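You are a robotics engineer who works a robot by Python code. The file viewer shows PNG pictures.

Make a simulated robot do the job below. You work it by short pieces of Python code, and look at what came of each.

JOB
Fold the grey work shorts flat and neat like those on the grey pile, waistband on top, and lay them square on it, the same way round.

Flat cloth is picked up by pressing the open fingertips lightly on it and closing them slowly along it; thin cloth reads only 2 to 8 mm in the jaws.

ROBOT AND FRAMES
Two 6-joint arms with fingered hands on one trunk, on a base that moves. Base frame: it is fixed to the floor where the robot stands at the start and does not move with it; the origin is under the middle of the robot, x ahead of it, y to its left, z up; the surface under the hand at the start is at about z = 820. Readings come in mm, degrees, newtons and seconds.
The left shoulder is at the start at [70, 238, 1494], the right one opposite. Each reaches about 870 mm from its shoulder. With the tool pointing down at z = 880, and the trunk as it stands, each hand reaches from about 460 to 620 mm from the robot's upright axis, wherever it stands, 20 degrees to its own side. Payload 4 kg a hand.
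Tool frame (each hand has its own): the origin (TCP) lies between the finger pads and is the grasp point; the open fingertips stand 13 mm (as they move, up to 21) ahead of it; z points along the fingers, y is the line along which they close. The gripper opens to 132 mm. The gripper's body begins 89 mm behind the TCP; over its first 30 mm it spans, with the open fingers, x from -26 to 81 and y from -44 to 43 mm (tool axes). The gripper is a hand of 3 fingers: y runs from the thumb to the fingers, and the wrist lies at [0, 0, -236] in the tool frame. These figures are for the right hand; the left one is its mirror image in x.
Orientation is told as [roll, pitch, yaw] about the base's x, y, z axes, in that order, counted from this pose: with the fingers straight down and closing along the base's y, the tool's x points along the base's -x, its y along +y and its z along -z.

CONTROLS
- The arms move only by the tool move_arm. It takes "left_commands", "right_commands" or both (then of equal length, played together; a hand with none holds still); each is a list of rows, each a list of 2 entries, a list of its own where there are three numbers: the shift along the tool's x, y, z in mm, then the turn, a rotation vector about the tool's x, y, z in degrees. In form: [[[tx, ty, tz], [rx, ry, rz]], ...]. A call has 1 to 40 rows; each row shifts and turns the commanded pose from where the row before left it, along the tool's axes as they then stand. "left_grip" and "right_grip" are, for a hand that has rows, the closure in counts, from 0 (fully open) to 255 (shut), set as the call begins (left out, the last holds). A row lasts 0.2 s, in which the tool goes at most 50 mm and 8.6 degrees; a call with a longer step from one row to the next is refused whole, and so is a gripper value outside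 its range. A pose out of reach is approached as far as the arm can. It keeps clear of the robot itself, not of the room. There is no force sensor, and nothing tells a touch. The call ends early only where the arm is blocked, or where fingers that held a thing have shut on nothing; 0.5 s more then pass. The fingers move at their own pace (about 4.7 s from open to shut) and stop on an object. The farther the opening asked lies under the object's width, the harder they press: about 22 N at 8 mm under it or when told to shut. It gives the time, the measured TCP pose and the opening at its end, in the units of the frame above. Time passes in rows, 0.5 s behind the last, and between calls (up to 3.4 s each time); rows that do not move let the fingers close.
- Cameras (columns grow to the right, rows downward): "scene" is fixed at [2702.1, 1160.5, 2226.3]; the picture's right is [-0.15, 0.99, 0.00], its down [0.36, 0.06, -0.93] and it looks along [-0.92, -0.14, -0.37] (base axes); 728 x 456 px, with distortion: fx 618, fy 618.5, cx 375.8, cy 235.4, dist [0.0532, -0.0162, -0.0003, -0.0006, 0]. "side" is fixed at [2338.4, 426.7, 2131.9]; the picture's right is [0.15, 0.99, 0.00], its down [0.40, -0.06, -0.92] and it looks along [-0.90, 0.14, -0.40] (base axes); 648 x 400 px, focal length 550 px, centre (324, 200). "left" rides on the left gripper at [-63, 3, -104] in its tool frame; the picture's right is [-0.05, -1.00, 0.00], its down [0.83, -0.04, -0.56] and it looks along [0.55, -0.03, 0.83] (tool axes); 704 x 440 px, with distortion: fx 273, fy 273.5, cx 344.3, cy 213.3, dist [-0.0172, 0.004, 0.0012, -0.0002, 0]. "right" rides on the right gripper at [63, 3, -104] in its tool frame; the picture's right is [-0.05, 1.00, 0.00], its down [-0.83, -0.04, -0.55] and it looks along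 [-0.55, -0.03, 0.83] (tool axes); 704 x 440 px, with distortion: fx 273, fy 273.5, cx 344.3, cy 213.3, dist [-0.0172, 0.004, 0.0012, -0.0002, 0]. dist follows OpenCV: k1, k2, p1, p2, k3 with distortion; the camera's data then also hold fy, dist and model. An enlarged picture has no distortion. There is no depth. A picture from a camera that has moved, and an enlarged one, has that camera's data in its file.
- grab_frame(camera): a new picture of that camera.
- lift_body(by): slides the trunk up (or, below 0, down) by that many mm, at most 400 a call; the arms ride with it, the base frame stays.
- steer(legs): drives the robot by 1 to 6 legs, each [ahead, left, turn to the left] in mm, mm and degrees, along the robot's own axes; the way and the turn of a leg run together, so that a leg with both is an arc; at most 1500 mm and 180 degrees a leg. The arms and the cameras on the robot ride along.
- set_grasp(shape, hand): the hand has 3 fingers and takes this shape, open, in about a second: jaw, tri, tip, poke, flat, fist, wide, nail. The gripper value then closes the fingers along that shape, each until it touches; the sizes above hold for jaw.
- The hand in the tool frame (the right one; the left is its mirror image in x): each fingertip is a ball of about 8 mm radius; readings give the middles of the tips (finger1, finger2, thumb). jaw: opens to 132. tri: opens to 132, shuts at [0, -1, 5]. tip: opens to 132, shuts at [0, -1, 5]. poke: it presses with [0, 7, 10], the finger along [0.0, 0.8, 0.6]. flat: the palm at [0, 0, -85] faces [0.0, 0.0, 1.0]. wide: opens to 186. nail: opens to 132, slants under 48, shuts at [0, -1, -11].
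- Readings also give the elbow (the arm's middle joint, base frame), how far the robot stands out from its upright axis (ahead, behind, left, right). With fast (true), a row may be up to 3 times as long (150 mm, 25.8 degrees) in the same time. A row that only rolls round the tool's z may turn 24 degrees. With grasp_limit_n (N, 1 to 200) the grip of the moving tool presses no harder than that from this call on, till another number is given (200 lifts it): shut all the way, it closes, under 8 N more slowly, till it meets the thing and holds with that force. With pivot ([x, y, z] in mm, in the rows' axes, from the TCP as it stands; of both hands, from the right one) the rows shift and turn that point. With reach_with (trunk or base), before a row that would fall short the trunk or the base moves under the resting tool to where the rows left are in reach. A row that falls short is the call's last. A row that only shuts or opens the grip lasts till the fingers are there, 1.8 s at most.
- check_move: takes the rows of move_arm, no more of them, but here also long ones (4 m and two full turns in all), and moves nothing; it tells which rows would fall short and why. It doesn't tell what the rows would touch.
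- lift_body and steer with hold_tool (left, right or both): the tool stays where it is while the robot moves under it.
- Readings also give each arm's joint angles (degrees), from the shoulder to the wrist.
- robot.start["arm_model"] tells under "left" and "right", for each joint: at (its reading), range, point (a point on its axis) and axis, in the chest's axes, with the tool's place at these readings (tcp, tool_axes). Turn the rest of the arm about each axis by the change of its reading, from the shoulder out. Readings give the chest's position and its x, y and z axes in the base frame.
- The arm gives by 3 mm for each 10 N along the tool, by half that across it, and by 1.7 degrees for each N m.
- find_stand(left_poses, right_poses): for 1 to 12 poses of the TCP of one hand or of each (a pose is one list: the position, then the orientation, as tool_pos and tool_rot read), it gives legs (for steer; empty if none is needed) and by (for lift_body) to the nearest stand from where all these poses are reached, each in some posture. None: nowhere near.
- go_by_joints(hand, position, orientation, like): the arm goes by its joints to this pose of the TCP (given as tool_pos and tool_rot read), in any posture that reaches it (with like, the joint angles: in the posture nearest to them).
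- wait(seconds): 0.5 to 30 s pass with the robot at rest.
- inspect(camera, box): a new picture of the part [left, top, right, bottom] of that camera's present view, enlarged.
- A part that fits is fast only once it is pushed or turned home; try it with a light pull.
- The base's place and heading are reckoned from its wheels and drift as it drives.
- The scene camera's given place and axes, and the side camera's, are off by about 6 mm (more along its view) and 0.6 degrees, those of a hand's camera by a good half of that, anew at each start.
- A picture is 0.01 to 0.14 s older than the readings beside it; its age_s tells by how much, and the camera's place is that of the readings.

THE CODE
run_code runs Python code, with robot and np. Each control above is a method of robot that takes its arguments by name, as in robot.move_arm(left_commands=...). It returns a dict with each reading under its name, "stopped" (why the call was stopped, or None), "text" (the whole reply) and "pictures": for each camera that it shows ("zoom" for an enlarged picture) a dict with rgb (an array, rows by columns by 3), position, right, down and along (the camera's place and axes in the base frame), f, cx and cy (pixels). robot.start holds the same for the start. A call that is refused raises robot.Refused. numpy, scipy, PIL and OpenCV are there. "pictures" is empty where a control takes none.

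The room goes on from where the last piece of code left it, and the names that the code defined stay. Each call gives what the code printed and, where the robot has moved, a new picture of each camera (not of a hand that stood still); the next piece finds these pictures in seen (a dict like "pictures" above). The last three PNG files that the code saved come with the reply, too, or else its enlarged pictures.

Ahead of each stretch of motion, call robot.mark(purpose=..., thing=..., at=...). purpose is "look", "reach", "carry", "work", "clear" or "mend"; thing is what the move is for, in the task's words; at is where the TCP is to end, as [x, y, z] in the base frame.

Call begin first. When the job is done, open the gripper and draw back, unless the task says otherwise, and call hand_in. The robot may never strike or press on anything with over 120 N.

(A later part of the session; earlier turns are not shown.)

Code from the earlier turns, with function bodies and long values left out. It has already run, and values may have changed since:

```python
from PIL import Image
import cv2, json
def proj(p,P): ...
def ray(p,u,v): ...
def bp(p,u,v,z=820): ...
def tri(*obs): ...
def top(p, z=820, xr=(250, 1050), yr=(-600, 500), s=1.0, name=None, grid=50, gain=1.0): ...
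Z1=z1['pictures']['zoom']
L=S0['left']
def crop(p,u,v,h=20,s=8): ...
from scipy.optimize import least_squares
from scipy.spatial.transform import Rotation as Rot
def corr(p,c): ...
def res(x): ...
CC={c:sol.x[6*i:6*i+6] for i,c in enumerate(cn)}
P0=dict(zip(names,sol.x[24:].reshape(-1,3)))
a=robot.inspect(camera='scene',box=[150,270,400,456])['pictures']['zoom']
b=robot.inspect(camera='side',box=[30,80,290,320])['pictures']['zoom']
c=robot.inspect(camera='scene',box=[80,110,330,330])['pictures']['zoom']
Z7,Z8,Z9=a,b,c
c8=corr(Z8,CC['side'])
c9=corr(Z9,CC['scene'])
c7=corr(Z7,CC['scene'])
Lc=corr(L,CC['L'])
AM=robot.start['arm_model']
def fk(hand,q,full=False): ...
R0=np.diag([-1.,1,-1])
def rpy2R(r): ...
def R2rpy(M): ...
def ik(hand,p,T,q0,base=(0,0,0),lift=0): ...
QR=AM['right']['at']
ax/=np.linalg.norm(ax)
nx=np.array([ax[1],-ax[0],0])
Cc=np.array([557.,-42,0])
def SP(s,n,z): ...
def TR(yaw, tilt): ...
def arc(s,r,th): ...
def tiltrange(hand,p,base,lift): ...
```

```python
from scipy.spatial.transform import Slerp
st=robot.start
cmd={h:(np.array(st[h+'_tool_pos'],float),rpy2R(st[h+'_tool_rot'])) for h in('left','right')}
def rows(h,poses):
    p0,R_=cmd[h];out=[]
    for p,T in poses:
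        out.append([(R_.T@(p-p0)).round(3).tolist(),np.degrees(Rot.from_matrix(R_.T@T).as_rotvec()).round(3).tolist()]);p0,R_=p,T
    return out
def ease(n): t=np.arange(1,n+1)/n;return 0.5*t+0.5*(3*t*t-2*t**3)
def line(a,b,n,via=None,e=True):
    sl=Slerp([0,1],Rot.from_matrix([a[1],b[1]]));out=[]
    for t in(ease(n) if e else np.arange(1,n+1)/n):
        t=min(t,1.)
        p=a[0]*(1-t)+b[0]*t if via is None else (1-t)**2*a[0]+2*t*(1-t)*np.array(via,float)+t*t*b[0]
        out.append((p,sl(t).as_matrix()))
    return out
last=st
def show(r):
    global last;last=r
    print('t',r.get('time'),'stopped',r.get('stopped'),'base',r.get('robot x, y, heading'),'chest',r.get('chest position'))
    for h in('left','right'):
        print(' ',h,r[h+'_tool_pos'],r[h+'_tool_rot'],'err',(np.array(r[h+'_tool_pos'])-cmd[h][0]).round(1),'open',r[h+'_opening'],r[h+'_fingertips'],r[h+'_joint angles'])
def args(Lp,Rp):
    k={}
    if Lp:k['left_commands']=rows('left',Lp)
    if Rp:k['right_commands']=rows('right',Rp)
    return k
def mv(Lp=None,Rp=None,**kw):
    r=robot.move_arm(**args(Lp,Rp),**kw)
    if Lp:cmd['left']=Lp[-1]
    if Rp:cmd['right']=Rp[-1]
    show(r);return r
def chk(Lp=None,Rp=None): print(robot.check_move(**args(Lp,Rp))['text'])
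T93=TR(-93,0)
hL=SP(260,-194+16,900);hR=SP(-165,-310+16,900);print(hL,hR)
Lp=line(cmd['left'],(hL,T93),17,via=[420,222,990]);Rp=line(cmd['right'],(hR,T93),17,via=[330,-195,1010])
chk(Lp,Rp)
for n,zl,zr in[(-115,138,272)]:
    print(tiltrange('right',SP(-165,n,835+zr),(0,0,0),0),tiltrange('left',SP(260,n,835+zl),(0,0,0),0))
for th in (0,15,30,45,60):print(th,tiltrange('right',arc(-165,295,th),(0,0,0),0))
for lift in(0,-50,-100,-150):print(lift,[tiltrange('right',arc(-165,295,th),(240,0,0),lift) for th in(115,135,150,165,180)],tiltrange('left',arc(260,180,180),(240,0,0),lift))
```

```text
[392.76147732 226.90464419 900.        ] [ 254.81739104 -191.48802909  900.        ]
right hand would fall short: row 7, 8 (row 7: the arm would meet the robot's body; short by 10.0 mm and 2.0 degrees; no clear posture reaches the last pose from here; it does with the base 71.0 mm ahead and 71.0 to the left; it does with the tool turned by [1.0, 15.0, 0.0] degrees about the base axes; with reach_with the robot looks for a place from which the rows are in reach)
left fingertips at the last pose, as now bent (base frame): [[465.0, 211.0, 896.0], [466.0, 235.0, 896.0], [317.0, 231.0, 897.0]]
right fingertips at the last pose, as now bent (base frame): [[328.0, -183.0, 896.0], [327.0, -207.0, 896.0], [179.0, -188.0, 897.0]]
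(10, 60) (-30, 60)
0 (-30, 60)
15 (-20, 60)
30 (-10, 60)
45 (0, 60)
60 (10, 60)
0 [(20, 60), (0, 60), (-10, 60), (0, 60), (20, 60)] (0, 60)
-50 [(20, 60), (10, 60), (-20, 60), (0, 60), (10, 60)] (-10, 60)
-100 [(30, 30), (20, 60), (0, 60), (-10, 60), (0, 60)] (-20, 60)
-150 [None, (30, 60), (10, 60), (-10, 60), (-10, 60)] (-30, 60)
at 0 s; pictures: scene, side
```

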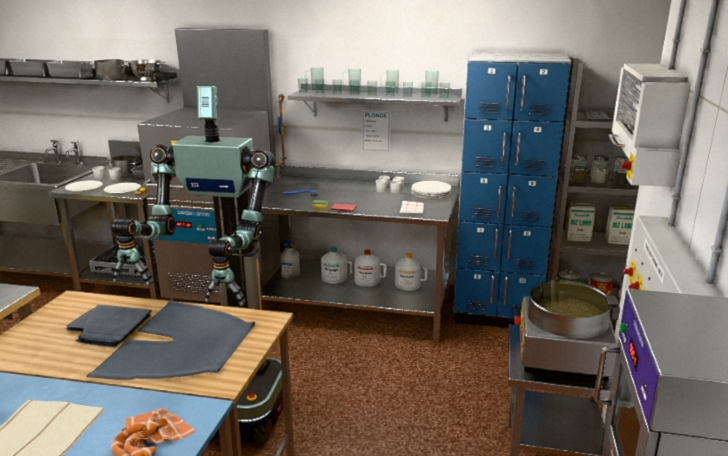

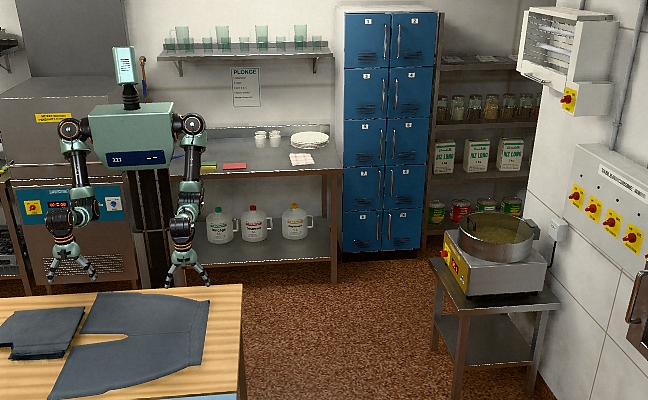

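```python
q=QR
for p,T in Rp:
    q,e=ik('right',p,T,q,(2.5,3,0.2));print(p.round(),q,e,fk('right',q,True)[2][3].round())
for via in([400,-197,990],[420,-200,930],[400,-230,940]):
    print(via);chk(None,line(cmd['right'],(hR,T93),17,via=via))
```

```text
[ 518. -201. 1076.] [  21.8   -5.9    0.    92.1   -6.1 -114.   -86.8] 0.8 [ 213. -205. -284.]
[ 501. -200. 1070.] [  18.4   -6.5    0.    95.8   -6.8 -114.   -83.3] 1.6 [ 196. -201. -292.]
[ 482. -200. 1062.] [  14.7   -7.1    0.    99.5   -7.5 -114.   -79.1] 1.4 [ 176. -198. -299.]
[ 461. -199. 1053.] [  10.8   -7.6    0.   103.1   -8.2 -114.   -74.2] 0.0 [ 156. -195. -306.]
[ 438. -198. 1043.] [   6.5   -8.4    0.   106.6   -9.  -113.1  -69. ] 0.0 [ 132. -191. -311.]
[ 416. -198. 1032.] [   1.9   -9.2    0.   109.7   -9.8 -111.6  -63.4] 0.0 [ 107. -186. -314.]
[ 394. -197. 1020.] [  -2.6  -10.     0.   112.4  -10.5 -109.6  -57.5] 0.0 [  82. -182. -316.]
[ 372. -196. 1007.] [  -7.   -10.7    0.   114.4  -11.1 -107.2  -51.3] 0.0 [  58. -178. -316.]
[ 352. -195.  994.] [ -11.2  -11.3    0.   115.9  -11.4 -104.3  -44.9] 0.0 [  35. -175. -314.]
[ 333. -195.  980.] [ -15.1  -11.7    0.   116.7  -11.5 -101.2  -38.4] 0.0 [  14. -173. -310.]
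[ 316. -194.  966.] [-18.5 -12.    0.  116.9 -11.5 -98.  -32. ] 0.0 [  -4. -171. -306.]
[ 301. -193.  953.] [-21.5 -12.1   0.  116.7 -11.3 -94.9 -25.6] 0.0 [ -20. -171. -302.]
[ 288. -193.  940.] [-23.9 -12.1   0.  116.  -11.  -91.8 -19.5] 0.0 [ -33. -171. -298.]
[ 276. -192.  928.] [-25.7 -12.    0.  115.1 -10.8 -89.  -13.9] 0.0 [ -42. -171. -295.]
[ 267. -192.  917.] [-27.2 -11.8   0.  114.  -10.5 -86.6  -8.8] 0.0 [ -50. -172. -292.]
[ 260. -192.  908.] [-28.2 -11.6   0.  112.9 -10.2 -84.5  -4.5] 0.0 [ -55. -173. -291.]
[ 255. -191.  900.] [-28.9 -11.4   0.  112.  -10.  -82.9  -1.1] 0.0 [ -59. -174. -289.]
[400, -197, 990]
right hand would fall short: row 11 (row 11: the arm would meet the robot's body; short by 24.0 mm and 7.0 degrees; no clear posture reaches the last pose from here; it does with the base 71.0 mm ahead and 71.0 to the left; it does with the tool turned by [1.0, 15.0, 0.0] degrees about the base axes; with reach_with the robot looks for a place from which the rows are in reach)
right fingertips at the last pose, as now bent (base frame): [[328.0, -183.0, 896.0], [327.0, -207.0, 896.0], [178.0, -188.0, 897.0]]
[420, -200, 930]
right hand would fall short: row 13, 14, 15 (row 13: the arm would meet the robot's body; short by 5.0 mm and 1.0 degrees; no clear posture reaches the last pose from here; it does with the base 71.0 mm ahead and 71.0 to the left; it does with the tool turned by [1.0, 15.0, 0.0] degrees about the base axes; with reach_with the robot looks for a place from which the rows are in reach)
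right fingertips at the last pose, as now bent (base frame): [[328.0, -183.0, 896.0], [327.0, -207.0, 896.0], [179.0, -188.0, 897.0]]
[400, -230, 940]
right hand would fall short: row 15, 16, 17 (row 15: the arm would meet the robot's body; short by 9.0 mm and 3.0 degrees; no clear posture reaches the last pose from here; it does with the base 71.0 mm ahead and 71.0 to the left; it does with the tool turned by [1.0, 15.0, 0.0] degrees about the base axes; with reach_with the robot looks for a place from which the rows are in reach)
right fingertips at the last pose, as now bent (base frame): [[328.0, -183.0, 896.0], [327.0, -207.0, 896.0], [179.0, -187.0, 897.0]]
at 0 s; pictures: scene, side
```

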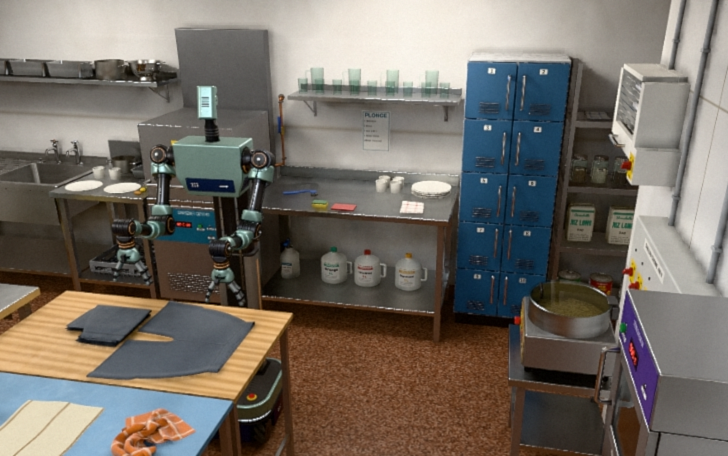

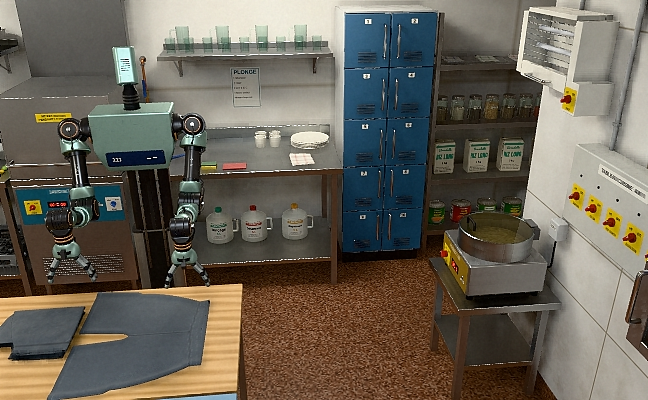

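```python
def lift_arc(s,r,n_end,z_end,tilt_end,N,z0=833):
    out=[];th_e=np.arctan2(z_end,-n_end);r_e=np.hypot(z_end,n_end)
    for t in np.arange(1,N+1)/N:
        th=th_e*t;rr=r+(r_e-r)*t
        out.append((SP(s,-rr*np.cos(th),z0+rr*np.sin(th)),TR(-93,tilt_end*t*t)))
    return out
for dy in(22,30,38):
    d=np.array([0,dy,0.])
    Lp=line(cmd['left'],(hL-d,T93),12,via=[430,222-dy,950])+[(hL-d-[0,0,67],T93)]+[(p-d,T) for p,T in lift_arc(260,160,-115,110,10,8)]
    Rp=line(cmd['right'],(hR-d,T93),12,via=[380,-195-dy,960])+[(hR-d-[0,0,67],T93)]+[(p-d,T) for p,T in lift_arc(-165,280,-115,255,20,8)]
    print(dy);chk(Lp,Rp)
```

```text
22
every row is in reach
left fingertips at the last pose, as now bent (base frame): [[527.0, 186.0, 952.0], [529.0, 210.0, 952.0], [381.0, 205.0, 927.0]]
right fingertips at the last pose, as now bent (base frame): [[504.0, -215.0, 1110.0], [503.0, -239.0, 1110.0], [363.0, -219.0, 1060.0]]
30
every row is in reach
left fingertips at the last pose, as now bent (base frame): [[528.0, 178.0, 952.0], [529.0, 202.0, 952.0], [381.0, 198.0, 927.0]]
right fingertips at the last pose, as now bent (base frame): [[504.0, -222.0, 1110.0], [502.0, -246.0, 1110.0], [363.0, -227.0, 1060.0]]
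38
every row is in reach
left fingertips at the last pose, as now bent (base frame): [[528.0, 170.0, 952.0], [529.0, 194.0, 952.0], [382.0, 190.0, 927.0]]
right fingertips at the last pose, as now bent (base frame): [[504.0, -231.0, 1110.0], [502.0, -255.0, 1110.0], [363.0, -235.0, 1060.0]]
at 0 s; pictures: scene, side
```

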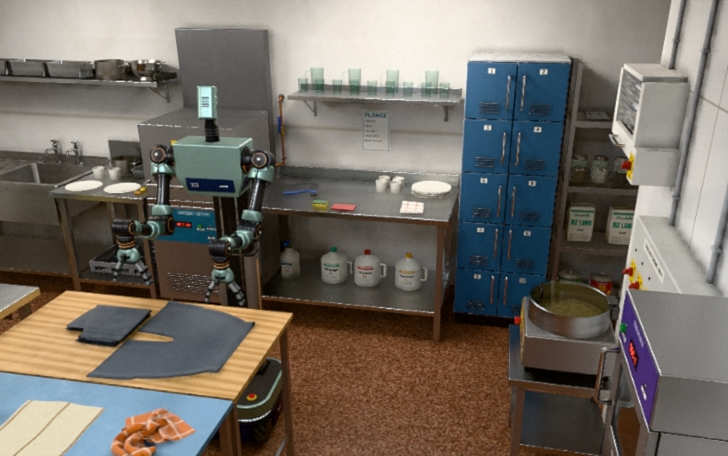

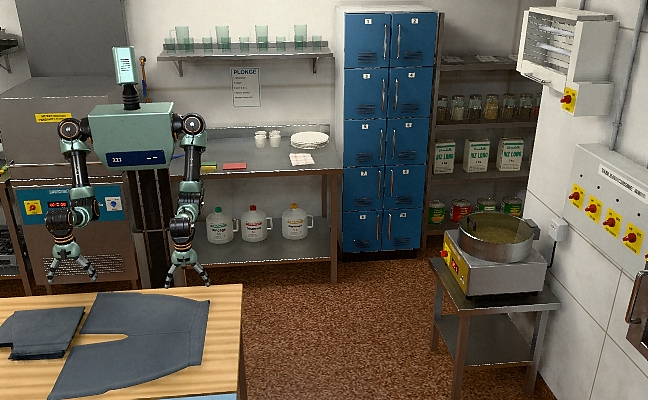

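```python
def sync(r):
    for h in('left','right'): cmd[h]=(np.array(r[h+'_tool_pos'],float),rpy2R(r[h+'_tool_rot']))
    show(r)
robot.mark(purpose='reach',thing='near side edge of the grey work shorts',at=[255,-191,835])
r=robot.steer(legs=[[0,30,0]]);sync(r)
hL=SP(260,-194+16,885);hR=SP(-165,-310+16,885)
Lp=line(cmd['left'],(hL,T93),17,via=[430,226,950]);Rp=line(cmd['right'],(hR,T93),17,via=[380,-190,960])
t=robot.check_move(**args(Lp,Rp))['text'];print(t)
if t.startswith('every'): r=mv(Lp,Rp,left_grip=172,right_grip=172)
```

```text
t 1.4 stopped None base [0.5, 29.0, -0.3] chest [4.2, 32.5, 1494.1]
  left [534.2, 227.0, 1018.4] [-0.1, 0.1, 0.0] err [0. 0. 0.] open 132.0 [[-11.8, 74.0, 5.3], [11.4, 74.3, 4.8], [-0.4, -75.6, 3.9]] [22.1, -6.1, 0.0, 81.7, -5.9, -103.8, 90.9]
  right [532.3, -169.6, 1081.6] [-0.1, 0.2, 0.0] err [0. 0. 0.] open 132.0 [[12.1, 73.4, 5.2], [-12.2, 74.2, 5.3], [0.5, -74.9, 3.7]] [24.5, -5.9, 0.0, 89.8, -5.8, -114.3, -90.0]
every row is in reach
left fingertips at the last pose, as now bent (base frame): [[465.0, 209.0, 881.0], [466.0, 233.0, 881.0], [317.0, 229.0, 882.0]]
right fingertips at the last pose, as now bent (base frame): [[328.0, -186.0, 880.0], [327.0, -210.0, 880.0], [179.0, -190.0, 881.0]]
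t 6.1 stopped None base [0.5, 29.0, -0.3] chest [1.5, 28.7, 1494.1]
  left [391.9, 225.1, 886.1] [0.0, 0.1, -92.8] err [-0.9 -1.8  1.1] open 43.2 [[-12.1, 29.1, 4.8], [11.7, 29.0, 4.9], [-0.1, -30.9, 4.1]] [-3.9, -6.8, 0.0, 89.9, -6.9, -85.9, -2.7]
  right [254.5, -193.7, 884.5] [0.0, 0.3, -92.7] err [-0.3 -2.2 -0.5] open 42.2 [[12.4, 29.3, 5.6], [-12.0, 29.2, 5.1], [0.2, -29.8, 4.4]] [-28.1, -3.3, 0.0, 109.5, -2.6, -81.4, 1.6]
at 6 s; pictures: scene, right, left, side
```

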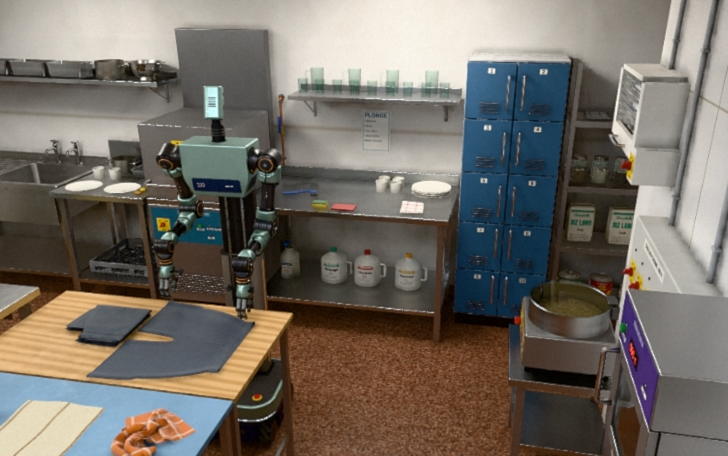

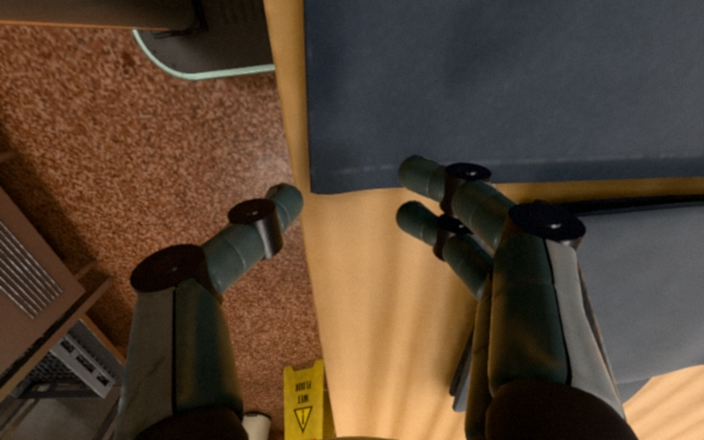

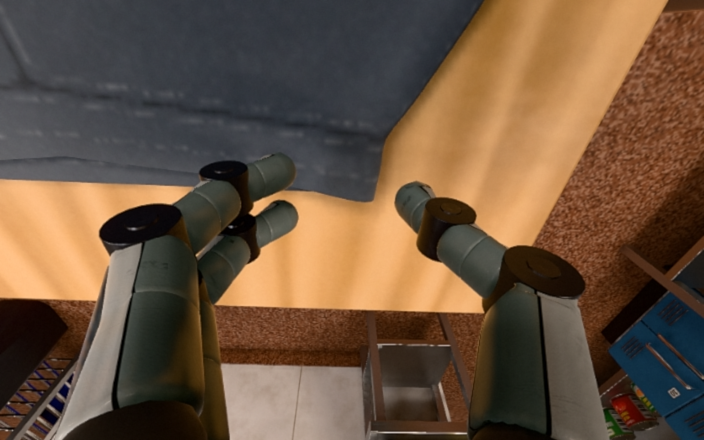

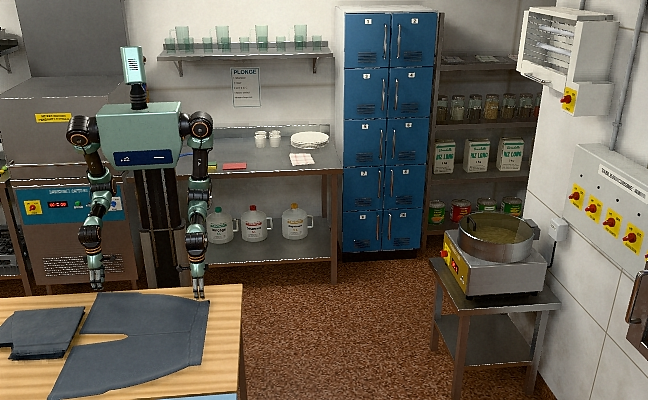

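```python
def tips(r,h):
    T=rpy2R(r[h+'_tool_rot']);return np.array(r[h+'_tool_pos'])+np.array(r[h+'_fingertips'])@T.T
def draw(p,pts,rad=8,name=None,g=0.65):
    im=(255*(p['rgb']/255.)**g).astype(np.uint8);im=cv2.resize(im,None,fx=2,fy=2,interpolation=cv2.INTER_CUBIC)
    for P in pts:
        uv=proj(p,P);d=(P-p['position'])@p['along'];cv2.circle(im,(int(uv[0]*2+.5),int(uv[1]*2+.5)),int(2*p['f']*rad/d),(255,0,0),1)
    if name:Image.fromarray(im).save(name)
    return im
H1=dict(seen)
for h in('right','left'):
    t=tips(last,h);t2=t.copy();t2[:,2]=828
    draw(seen[h],list(t)+list(t2),name=h+'.png');print(h,t.round(1))
p=seen['right']
print('R corner',bp(p,311,193,824).round(1),'edge',bp(p,308,120,826).round(1),bp(p,304,10,826).round(1),'hem',bp(p,400,187,822).round(1),bp(p,650,178,822).round(1),'table',bp(p,275,70).round(1),bp(p,297,210).round(1),bp(p,319,350).round(1))
p=seen['left']
print('L corner',bp(p,373,201,830).round(1),bp(p,385,139,828).round(1),'waist',bp(p,100,183,821).round(1))
print(tri((H1['left'],373,201),(corr(Z1,CC['scene']),617.5,172)))
print(tri((H1['right'],311,193),(corr(Z1,CC['scene']),358,107)))
```

```text
right [[ 284.4 -182.7  879. ]
 [ 283.1 -207.   879.3]
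 [ 224.7 -192.1  880.1]]
left [[420.4 211.6 881.3]
 [421.4 235.4 881.2]
 [361.  226.5 882. ]]
R corner [ 229.2 -220.6  824. ] edge [ 235.9 -171.4  826. ] [ 242.9 -119.9  826. ] hem [ 290.3 -223.2  822. ] [ 460.7 -232.9  822. ] table [ 221.5 -144.3  820. ] [ 215.9 -235.7  820. ] [ 204.2 -418.7  820. ]
L corner [372.7 257.1 830. ] [367.9 214.8 828. ] waist [562.8 248.5 821. ]
(array([373.9, 253.8, 833.4]), [1.2, 1.2])
(array([ 228.8, -221.3,  822. ]), [0.3, 0.3])
at 6 s; pictures: right.png, left.png
```

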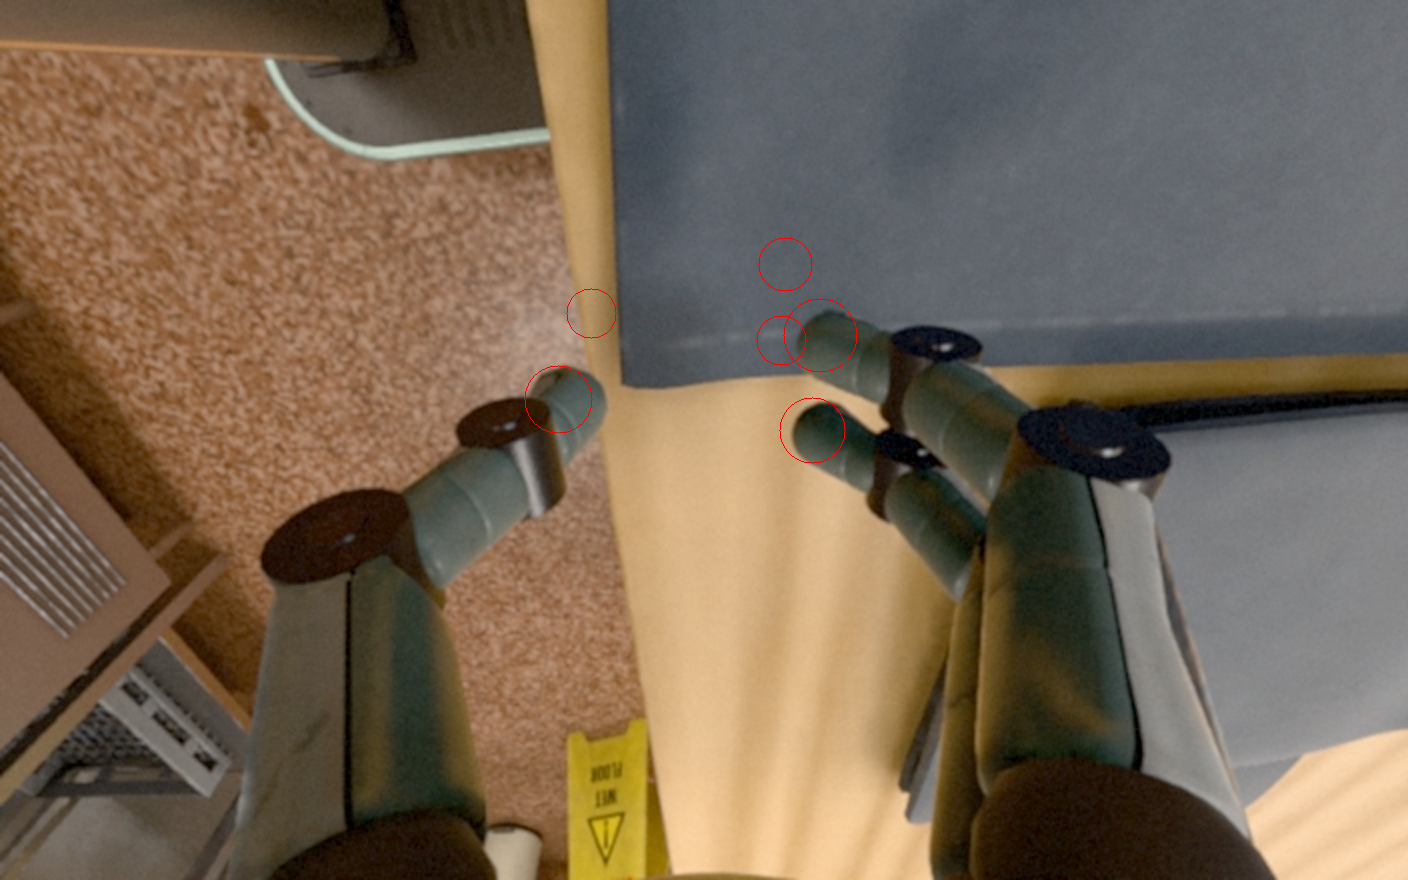

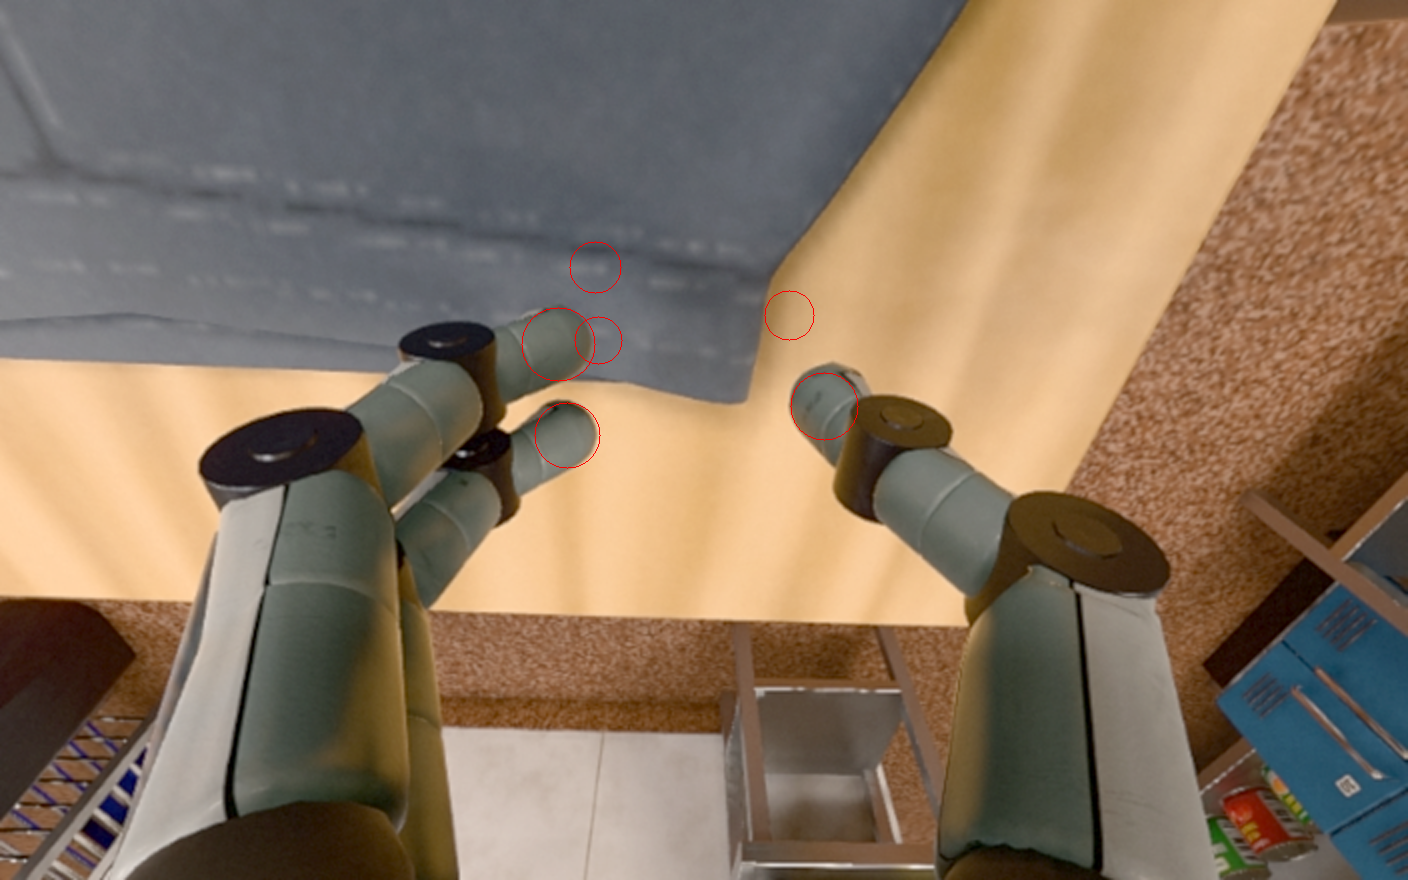

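```python
Tg=TR(-93,3)
gL=np.array([390.,229,832.5]);gR=np.array([250.,-191.5,834.])
Lp=line(cmd['left'],(gL,Tg),7);Rp=line(cmd['right'],(gR,Tg),7)
r=mv(Lp,Rp)
for h in('left','right'):print(tips(r,h).round(1))
```

```text
t 8.0 stopped None base [0.5, 29.0, -0.3] chest [0.2, 28.8, 1494.3]
  left [388.8, 226.9, 835.7] [2.7, 0.1, -92.7] err [-1.2 -2.1  3.2] open 43.6 [[-12.1, 29.1, 4.8], [11.7, 29.0, 4.9], [-0.1, -30.9, 4.1]] [-4.0, -5.7, 0.0, 80.6, -5.9, -73.8, -1.8]
  right [249.5, -193.5, 835.5] [3.0, 0.2, -92.8] err [-0.5 -2.   1.5] open 42.4 [[12.4, 29.3, 5.6], [-12.0, 29.2, 5.1], [0.2, -29.8, 4.4]] [-28.0, -3.0, 0.0, 100.0, -2.7, -69.0, 2.2]
[[417.5 213.4 832.3]
 [418.5 237.2 832.2]
 [358.2 228.3 830.1]]
[[ 279.6 -182.5  831.5]
 [ 278.3 -206.9  831.9]
 [ 220.  -191.8  829.5]]
at 8 s; pictures: scene, right, left, side
```

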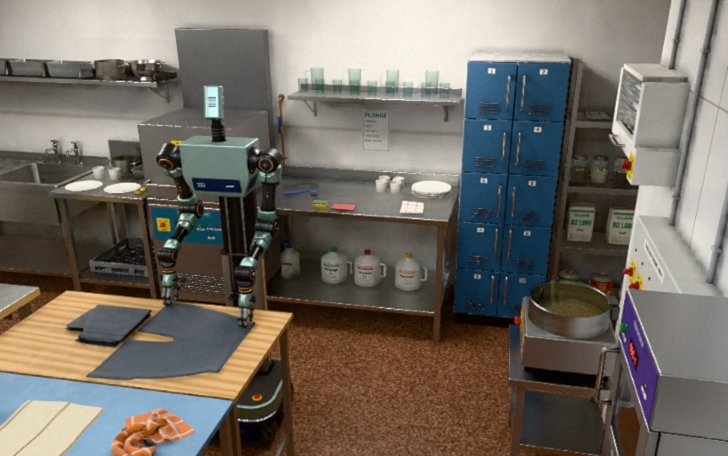

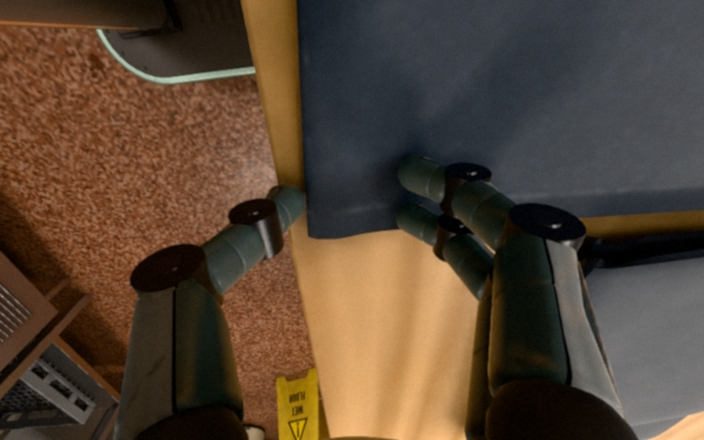

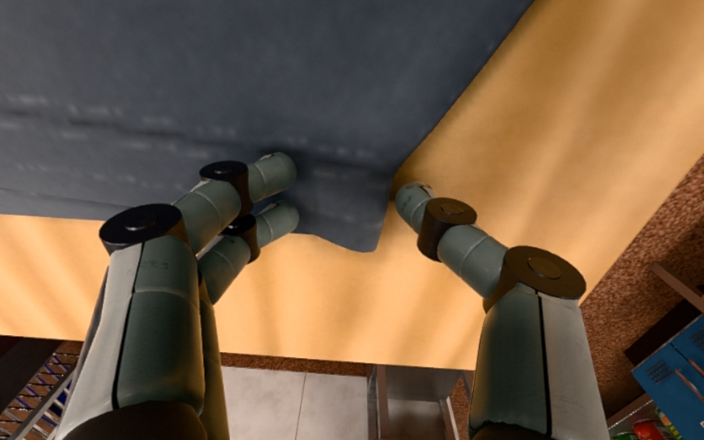

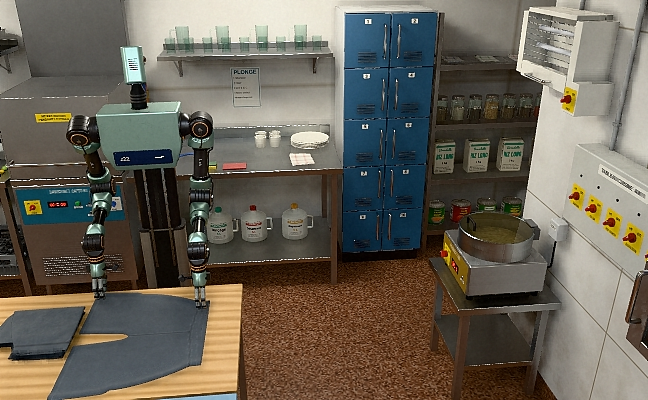

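```python
Lp=line(cmd['left'],(gL+nx*17,Tg),7,e=False);Rp=line(cmd['right'],(gR+nx*17,Tg),7,e=False)
Lp+=[Lp[-1]]*3;Rp+=[Rp[-1]]*3
r=mv(Lp,Rp,left_grip=255,right_grip=255)
def zoomsave(cam,box,name,g=0.6):
    p=robot.inspect(camera=cam,box=box)['pictures']['zoom'];Image.fromarray((255*(p['rgb']/255.)**g).astype(np.uint8)).save(name);return p
zoomsave('right',[220,110,476,270],'a.png');zoomsave('left',[220,110,476,270],'b.png');zoomsave('scene',[140,280,280,350],'c.png');
```

```text
t 10.5 stopped None base [0.6, 29.0, -0.3] chest [1.0, 28.7, 1494.2]
  left [408.5, 225.9, 837.6] [3.3, 0.2, -92.7] err [ 1.5 -2.2  5.1] open 0.0 [[-12.0, 9.4, 5.7], [12.7, 8.8, 7.0], [0.5, -11.2, 4.5]] [-1.0, -5.6, 0.0, 77.8, -5.8, -73.5, -1.5]
  right [268.3, -193.7, 836.3] [3.3, 0.2, -92.7] err [ 1.3 -1.3  2.3] open 0.0 [[11.7, 6.7, 5.8], [-11.3, 6.6, 6.3], [0.8, -9.7, 4.4]] [-25.3, -2.8, 0.0, 98.5, -2.6, -69.9, 2.3]
at 11 s; pictures: scene, right, left, side, a.png, b.png, c.png
```

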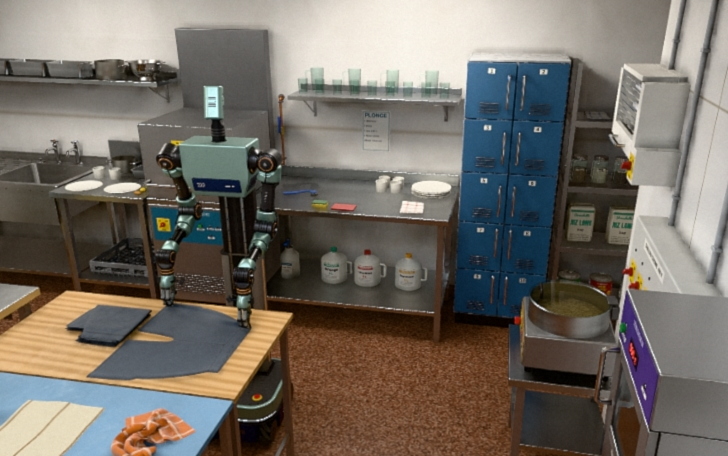

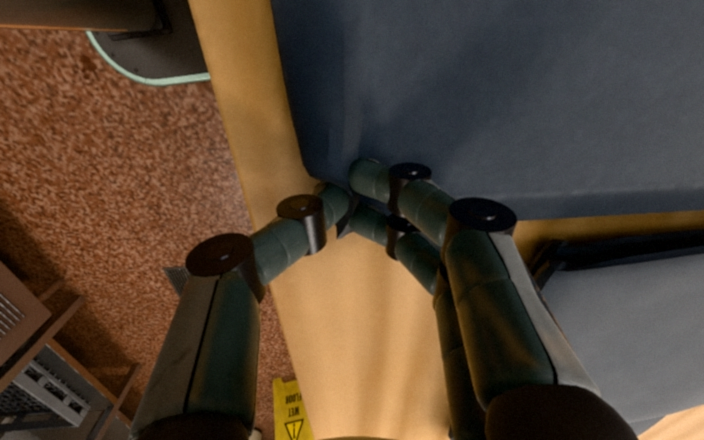

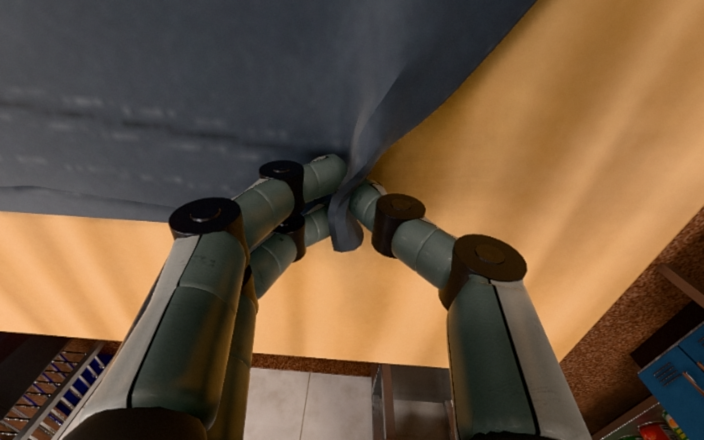

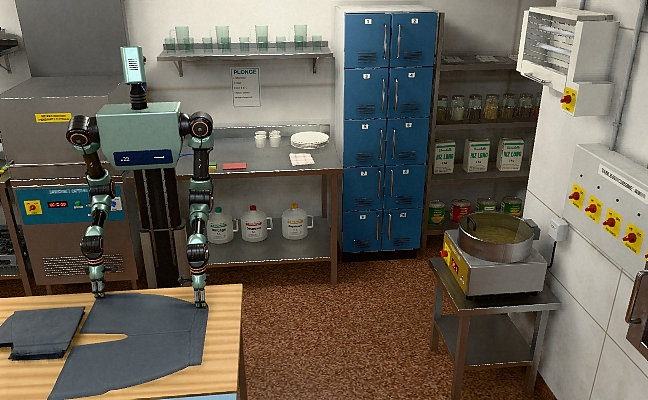

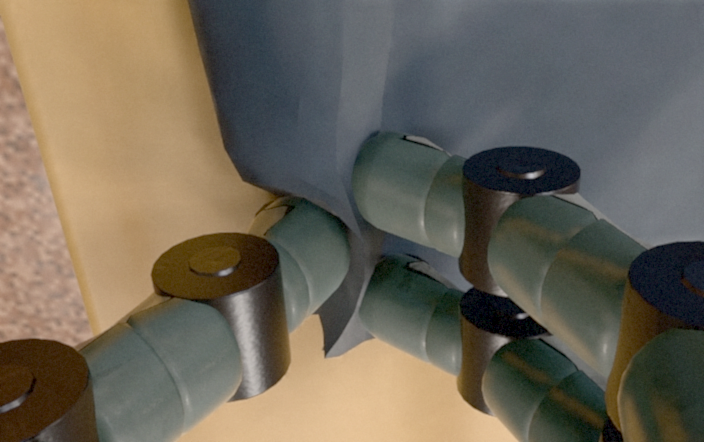

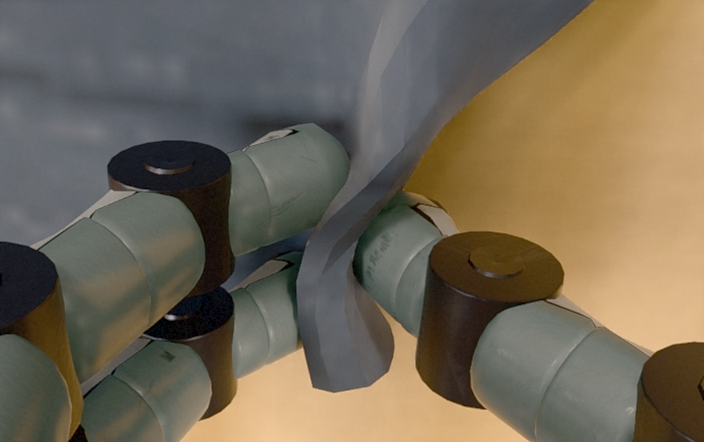

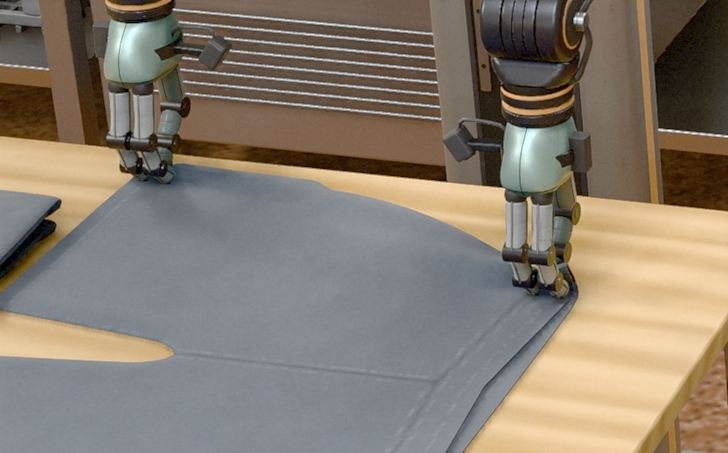

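```python
def sn(p): return ((p-Cc)@ax,(p-Cc)@nx)
sL,nL=sn(cmd['left'][0]);sR,nR=sn(cmd['right'][0]);print(sL,nL,sR,nR)
def arcseg(s,r0,r1,th0,th1,t0,t1,N,z0=835,yaw=-93):
    out=[]
    for t in np.arange(1,N+1)/N:
        th=np.radians(th0+(th1-th0)*t);rr=r0+(r1-r0)*t
        out.append((SP(s,-rr*np.cos(th),z0+rr*np.sin(th)),TR(yaw,t0+(t1-t0)*t)))
    return out
robot.mark(purpose='work',thing='fold the near half of the shorts over the far half',at=[850,-225,845])
Lp=arcseg(sL,-nL,160,0,20,3,3,6);Rp=arcseg(sR,-nR,277,0,20,3,3,6)
r=mv(Lp,Rp)
zoomsave('scene',[100,260,290,390],'c.png');
```

```text
261.9489171276658 -163.8667045523948 -165.2624708240745 -281.81025038830563
t 12.6 stopped None base [0.5, 29.0, -0.3] chest [2.3, 28.6, 1494.0]
  left [420.0, 225.5, 891.5] [3.1, 0.2, -92.8] err [-0.5 -1.9  1.8] open 0.0 [[-12.0, 6.8, 4.8], [11.7, 7.1, 4.8], [0.5, -9.5, 4.0]] [-1.4, -6.5, 0.0, 88.3, -6.5, -83.6, -2.6]
  right [288.1, -195.8, 929.1] [3.0, 0.2, -92.7] err [-0.4 -2.3 -0.6] open 0.0 [[12.0, 6.3, 5.6], [-12.3, 6.8, 4.8], [0.2, -9.1, 5.1]] [-25.7, -3.6, 0.0, 116.2, -3.1, -87.4, 1.2]
at 13 s; pictures: scene, right, left, side, c.png
```

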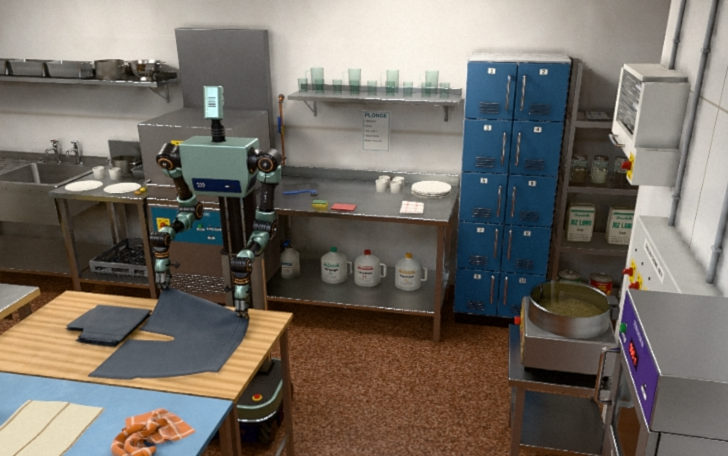

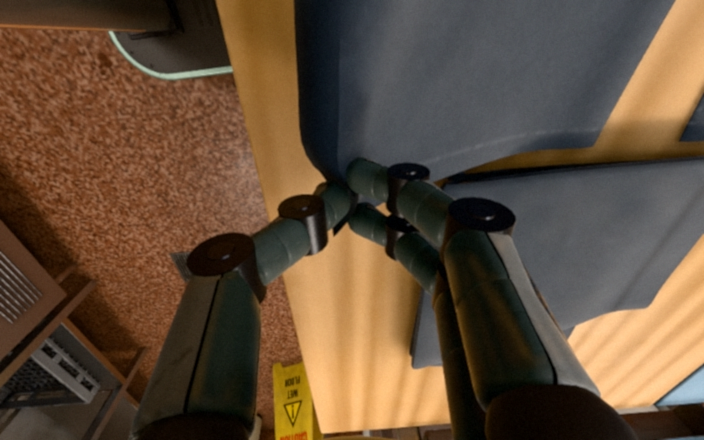

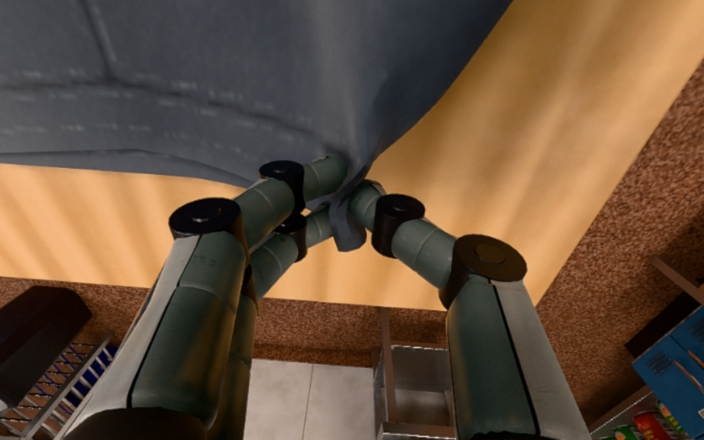

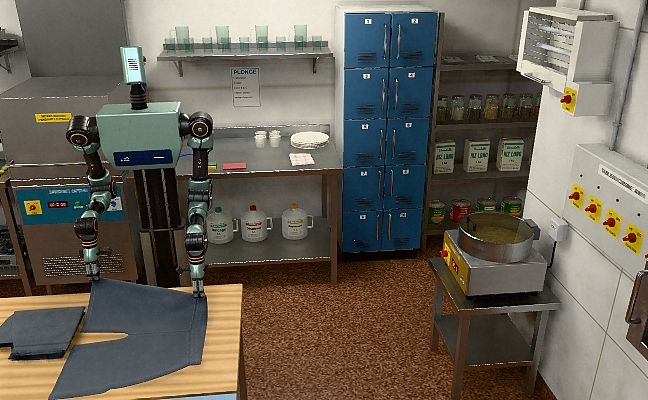

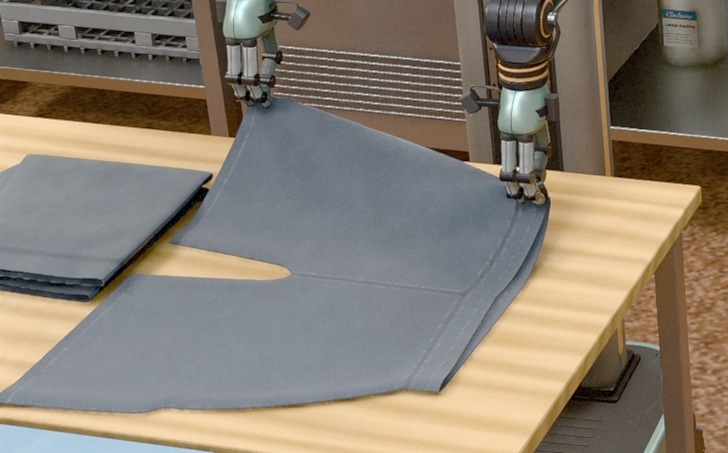

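```python
def arcseg(s0,s1,r0,r1,th0,th1,t0,t1,N,z0=835,yaw=-93):
    out=[]
    for t in np.arange(1,N+1)/N:
        th=np.radians(th0+(th1-th0)*t);rr=r0+(r1-r0)*t
        out.append((SP(s0+(s1-s0)*t,-rr*np.cos(th),z0+rr*np.sin(th)),TR(yaw,t0+(t1-t0)*t)))
    return out
thL=np.degrees(np.arccos(120/158));thR=np.degrees(np.arccos(120/272))
Lp=arcseg(sL,sL-2,160,158,20,thL,3,3,9);Rp=arcseg(sR,sR+6,277,272,20,thR,3,16,9)
t=robot.check_move(**args(Lp,Rp))['text'];print(t)
if t.startswith('every'):
    r=mv(Lp,Rp)
    zoomsave('scene',[80,220,300,390],'c.png');
```

```text
every row is in reach
left fingertips at the last pose, as now bent (base frame): [[456.0, 210.0, 935.0], [457.0, 234.0, 935.0], [441.0, 222.0, 935.0]]
right fingertips at the last pose, as now bent (base frame): [[436.0, -185.0, 1075.0], [434.0, -209.0, 1076.0], [420.0, -196.0, 1072.0]]
t 16.3 stopped None base [0.5, 29.0, -0.3] chest [3.1, 28.7, 1494.1]
  left [450.1, 221.7, 939.0] [3.1, 0.1, -92.8] err [-0.6 -2.1  1.2] open 0.0 [[-12.0, 6.8, 4.8], [11.7, 7.1, 4.8], [0.5, -9.5, 4.0]] [3.3, -7.5, 0.0, 91.6, -7.5, -91.7, -3.0]
  right [428.0, -197.0, 1078.6] [16.0, 0.1, -92.8] err [-0.9 -2.2 -0.5] open 0.0 [[11.3, 6.1, 5.1], [-12.3, 6.8, 4.8], [0.2, -9.1, 5.1]] [-4.8, -5.2, 0.0, 125.2, -5.7, -104.1, -0.5]
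at 17 s; pictures: scene, right, left, side, c.png
```

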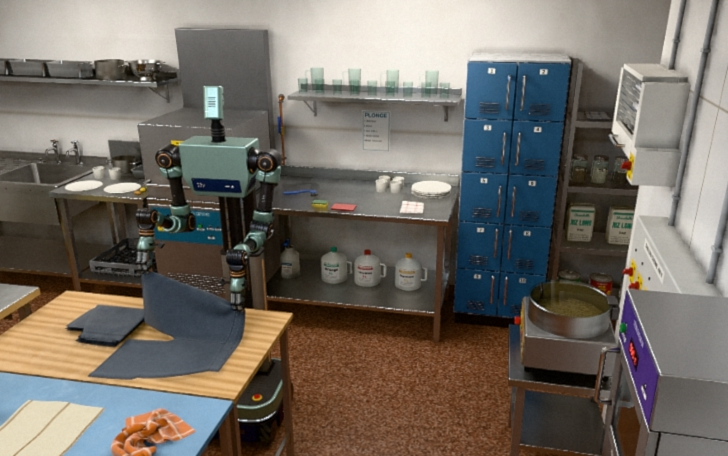

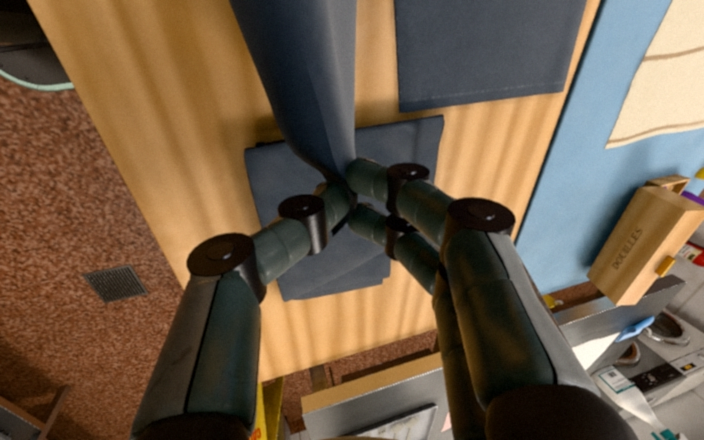

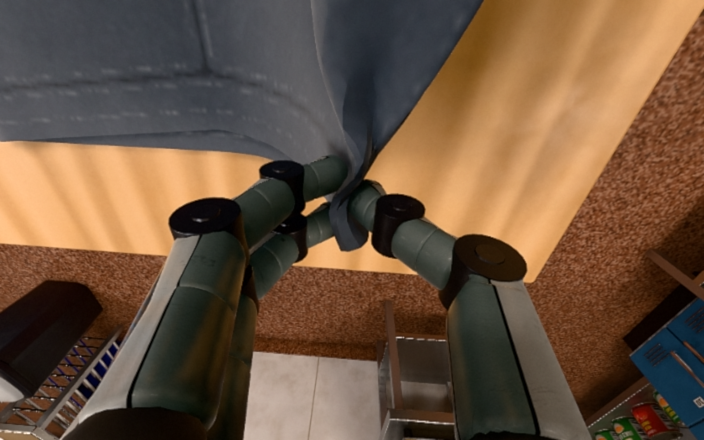

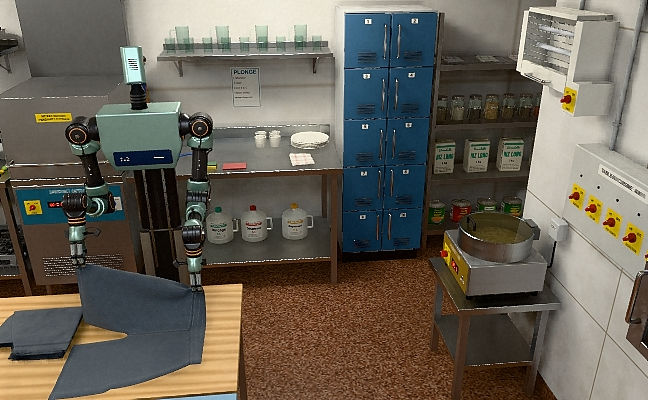

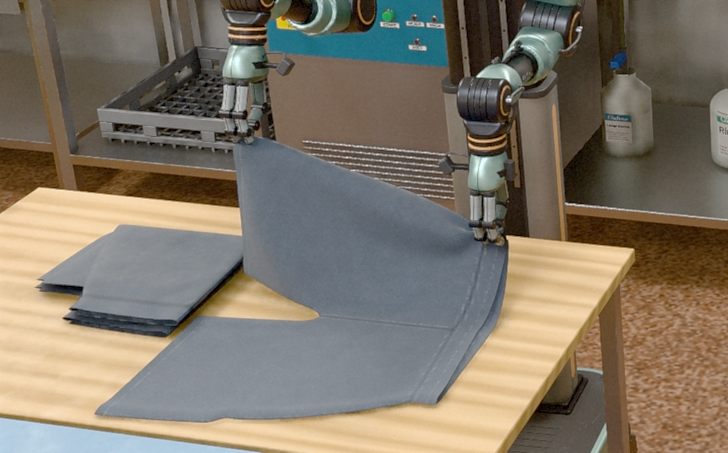

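```python
def ride(r,d):
    for h in('left','right'): cmd[h]=(cmd[h][0]+np.array(d,float),cmd[h][1])
    show(r)
r=robot.steer(legs=[[240,-12,0]]);ride(r,[240,-12,0])
p=zoomsave('scene',[50,240,290,400],'c.png');top(corr(p,CC['scene']),z=824,xr=(200,950),yr=(-650,450),name='t0.png',gain=1.3);
```

```text
t 19.5 stopped None base [233.8, 17.6, 0.3] chest [240.0, 15.2, 1494.0]
  left [685.3, 209.5, 939.0] [3.0, 0.2, -92.6] err [-5.4 -2.3  1.2] open 0.0 [[-12.0, 6.8, 4.8], [11.7, 7.1, 4.8], [0.5, -9.5, 4.0]] [3.2, -7.6, 0.0, 91.8, -7.6, -91.8, -3.0]
  right [665.3, -209.0, 1078.8] [16.0, 0.1, -92.7] err [-3.6 -2.2 -0.3] open 0.0 [[11.3, 6.1, 5.1], [-12.3, 6.8, 4.8], [0.2, -9.1, 5.1]] [-4.8, -5.3, 0.0, 125.3, -5.9, -104.2, -0.6]
at 20 s; pictures: scene, right, left, side, c.png, t0.png
```

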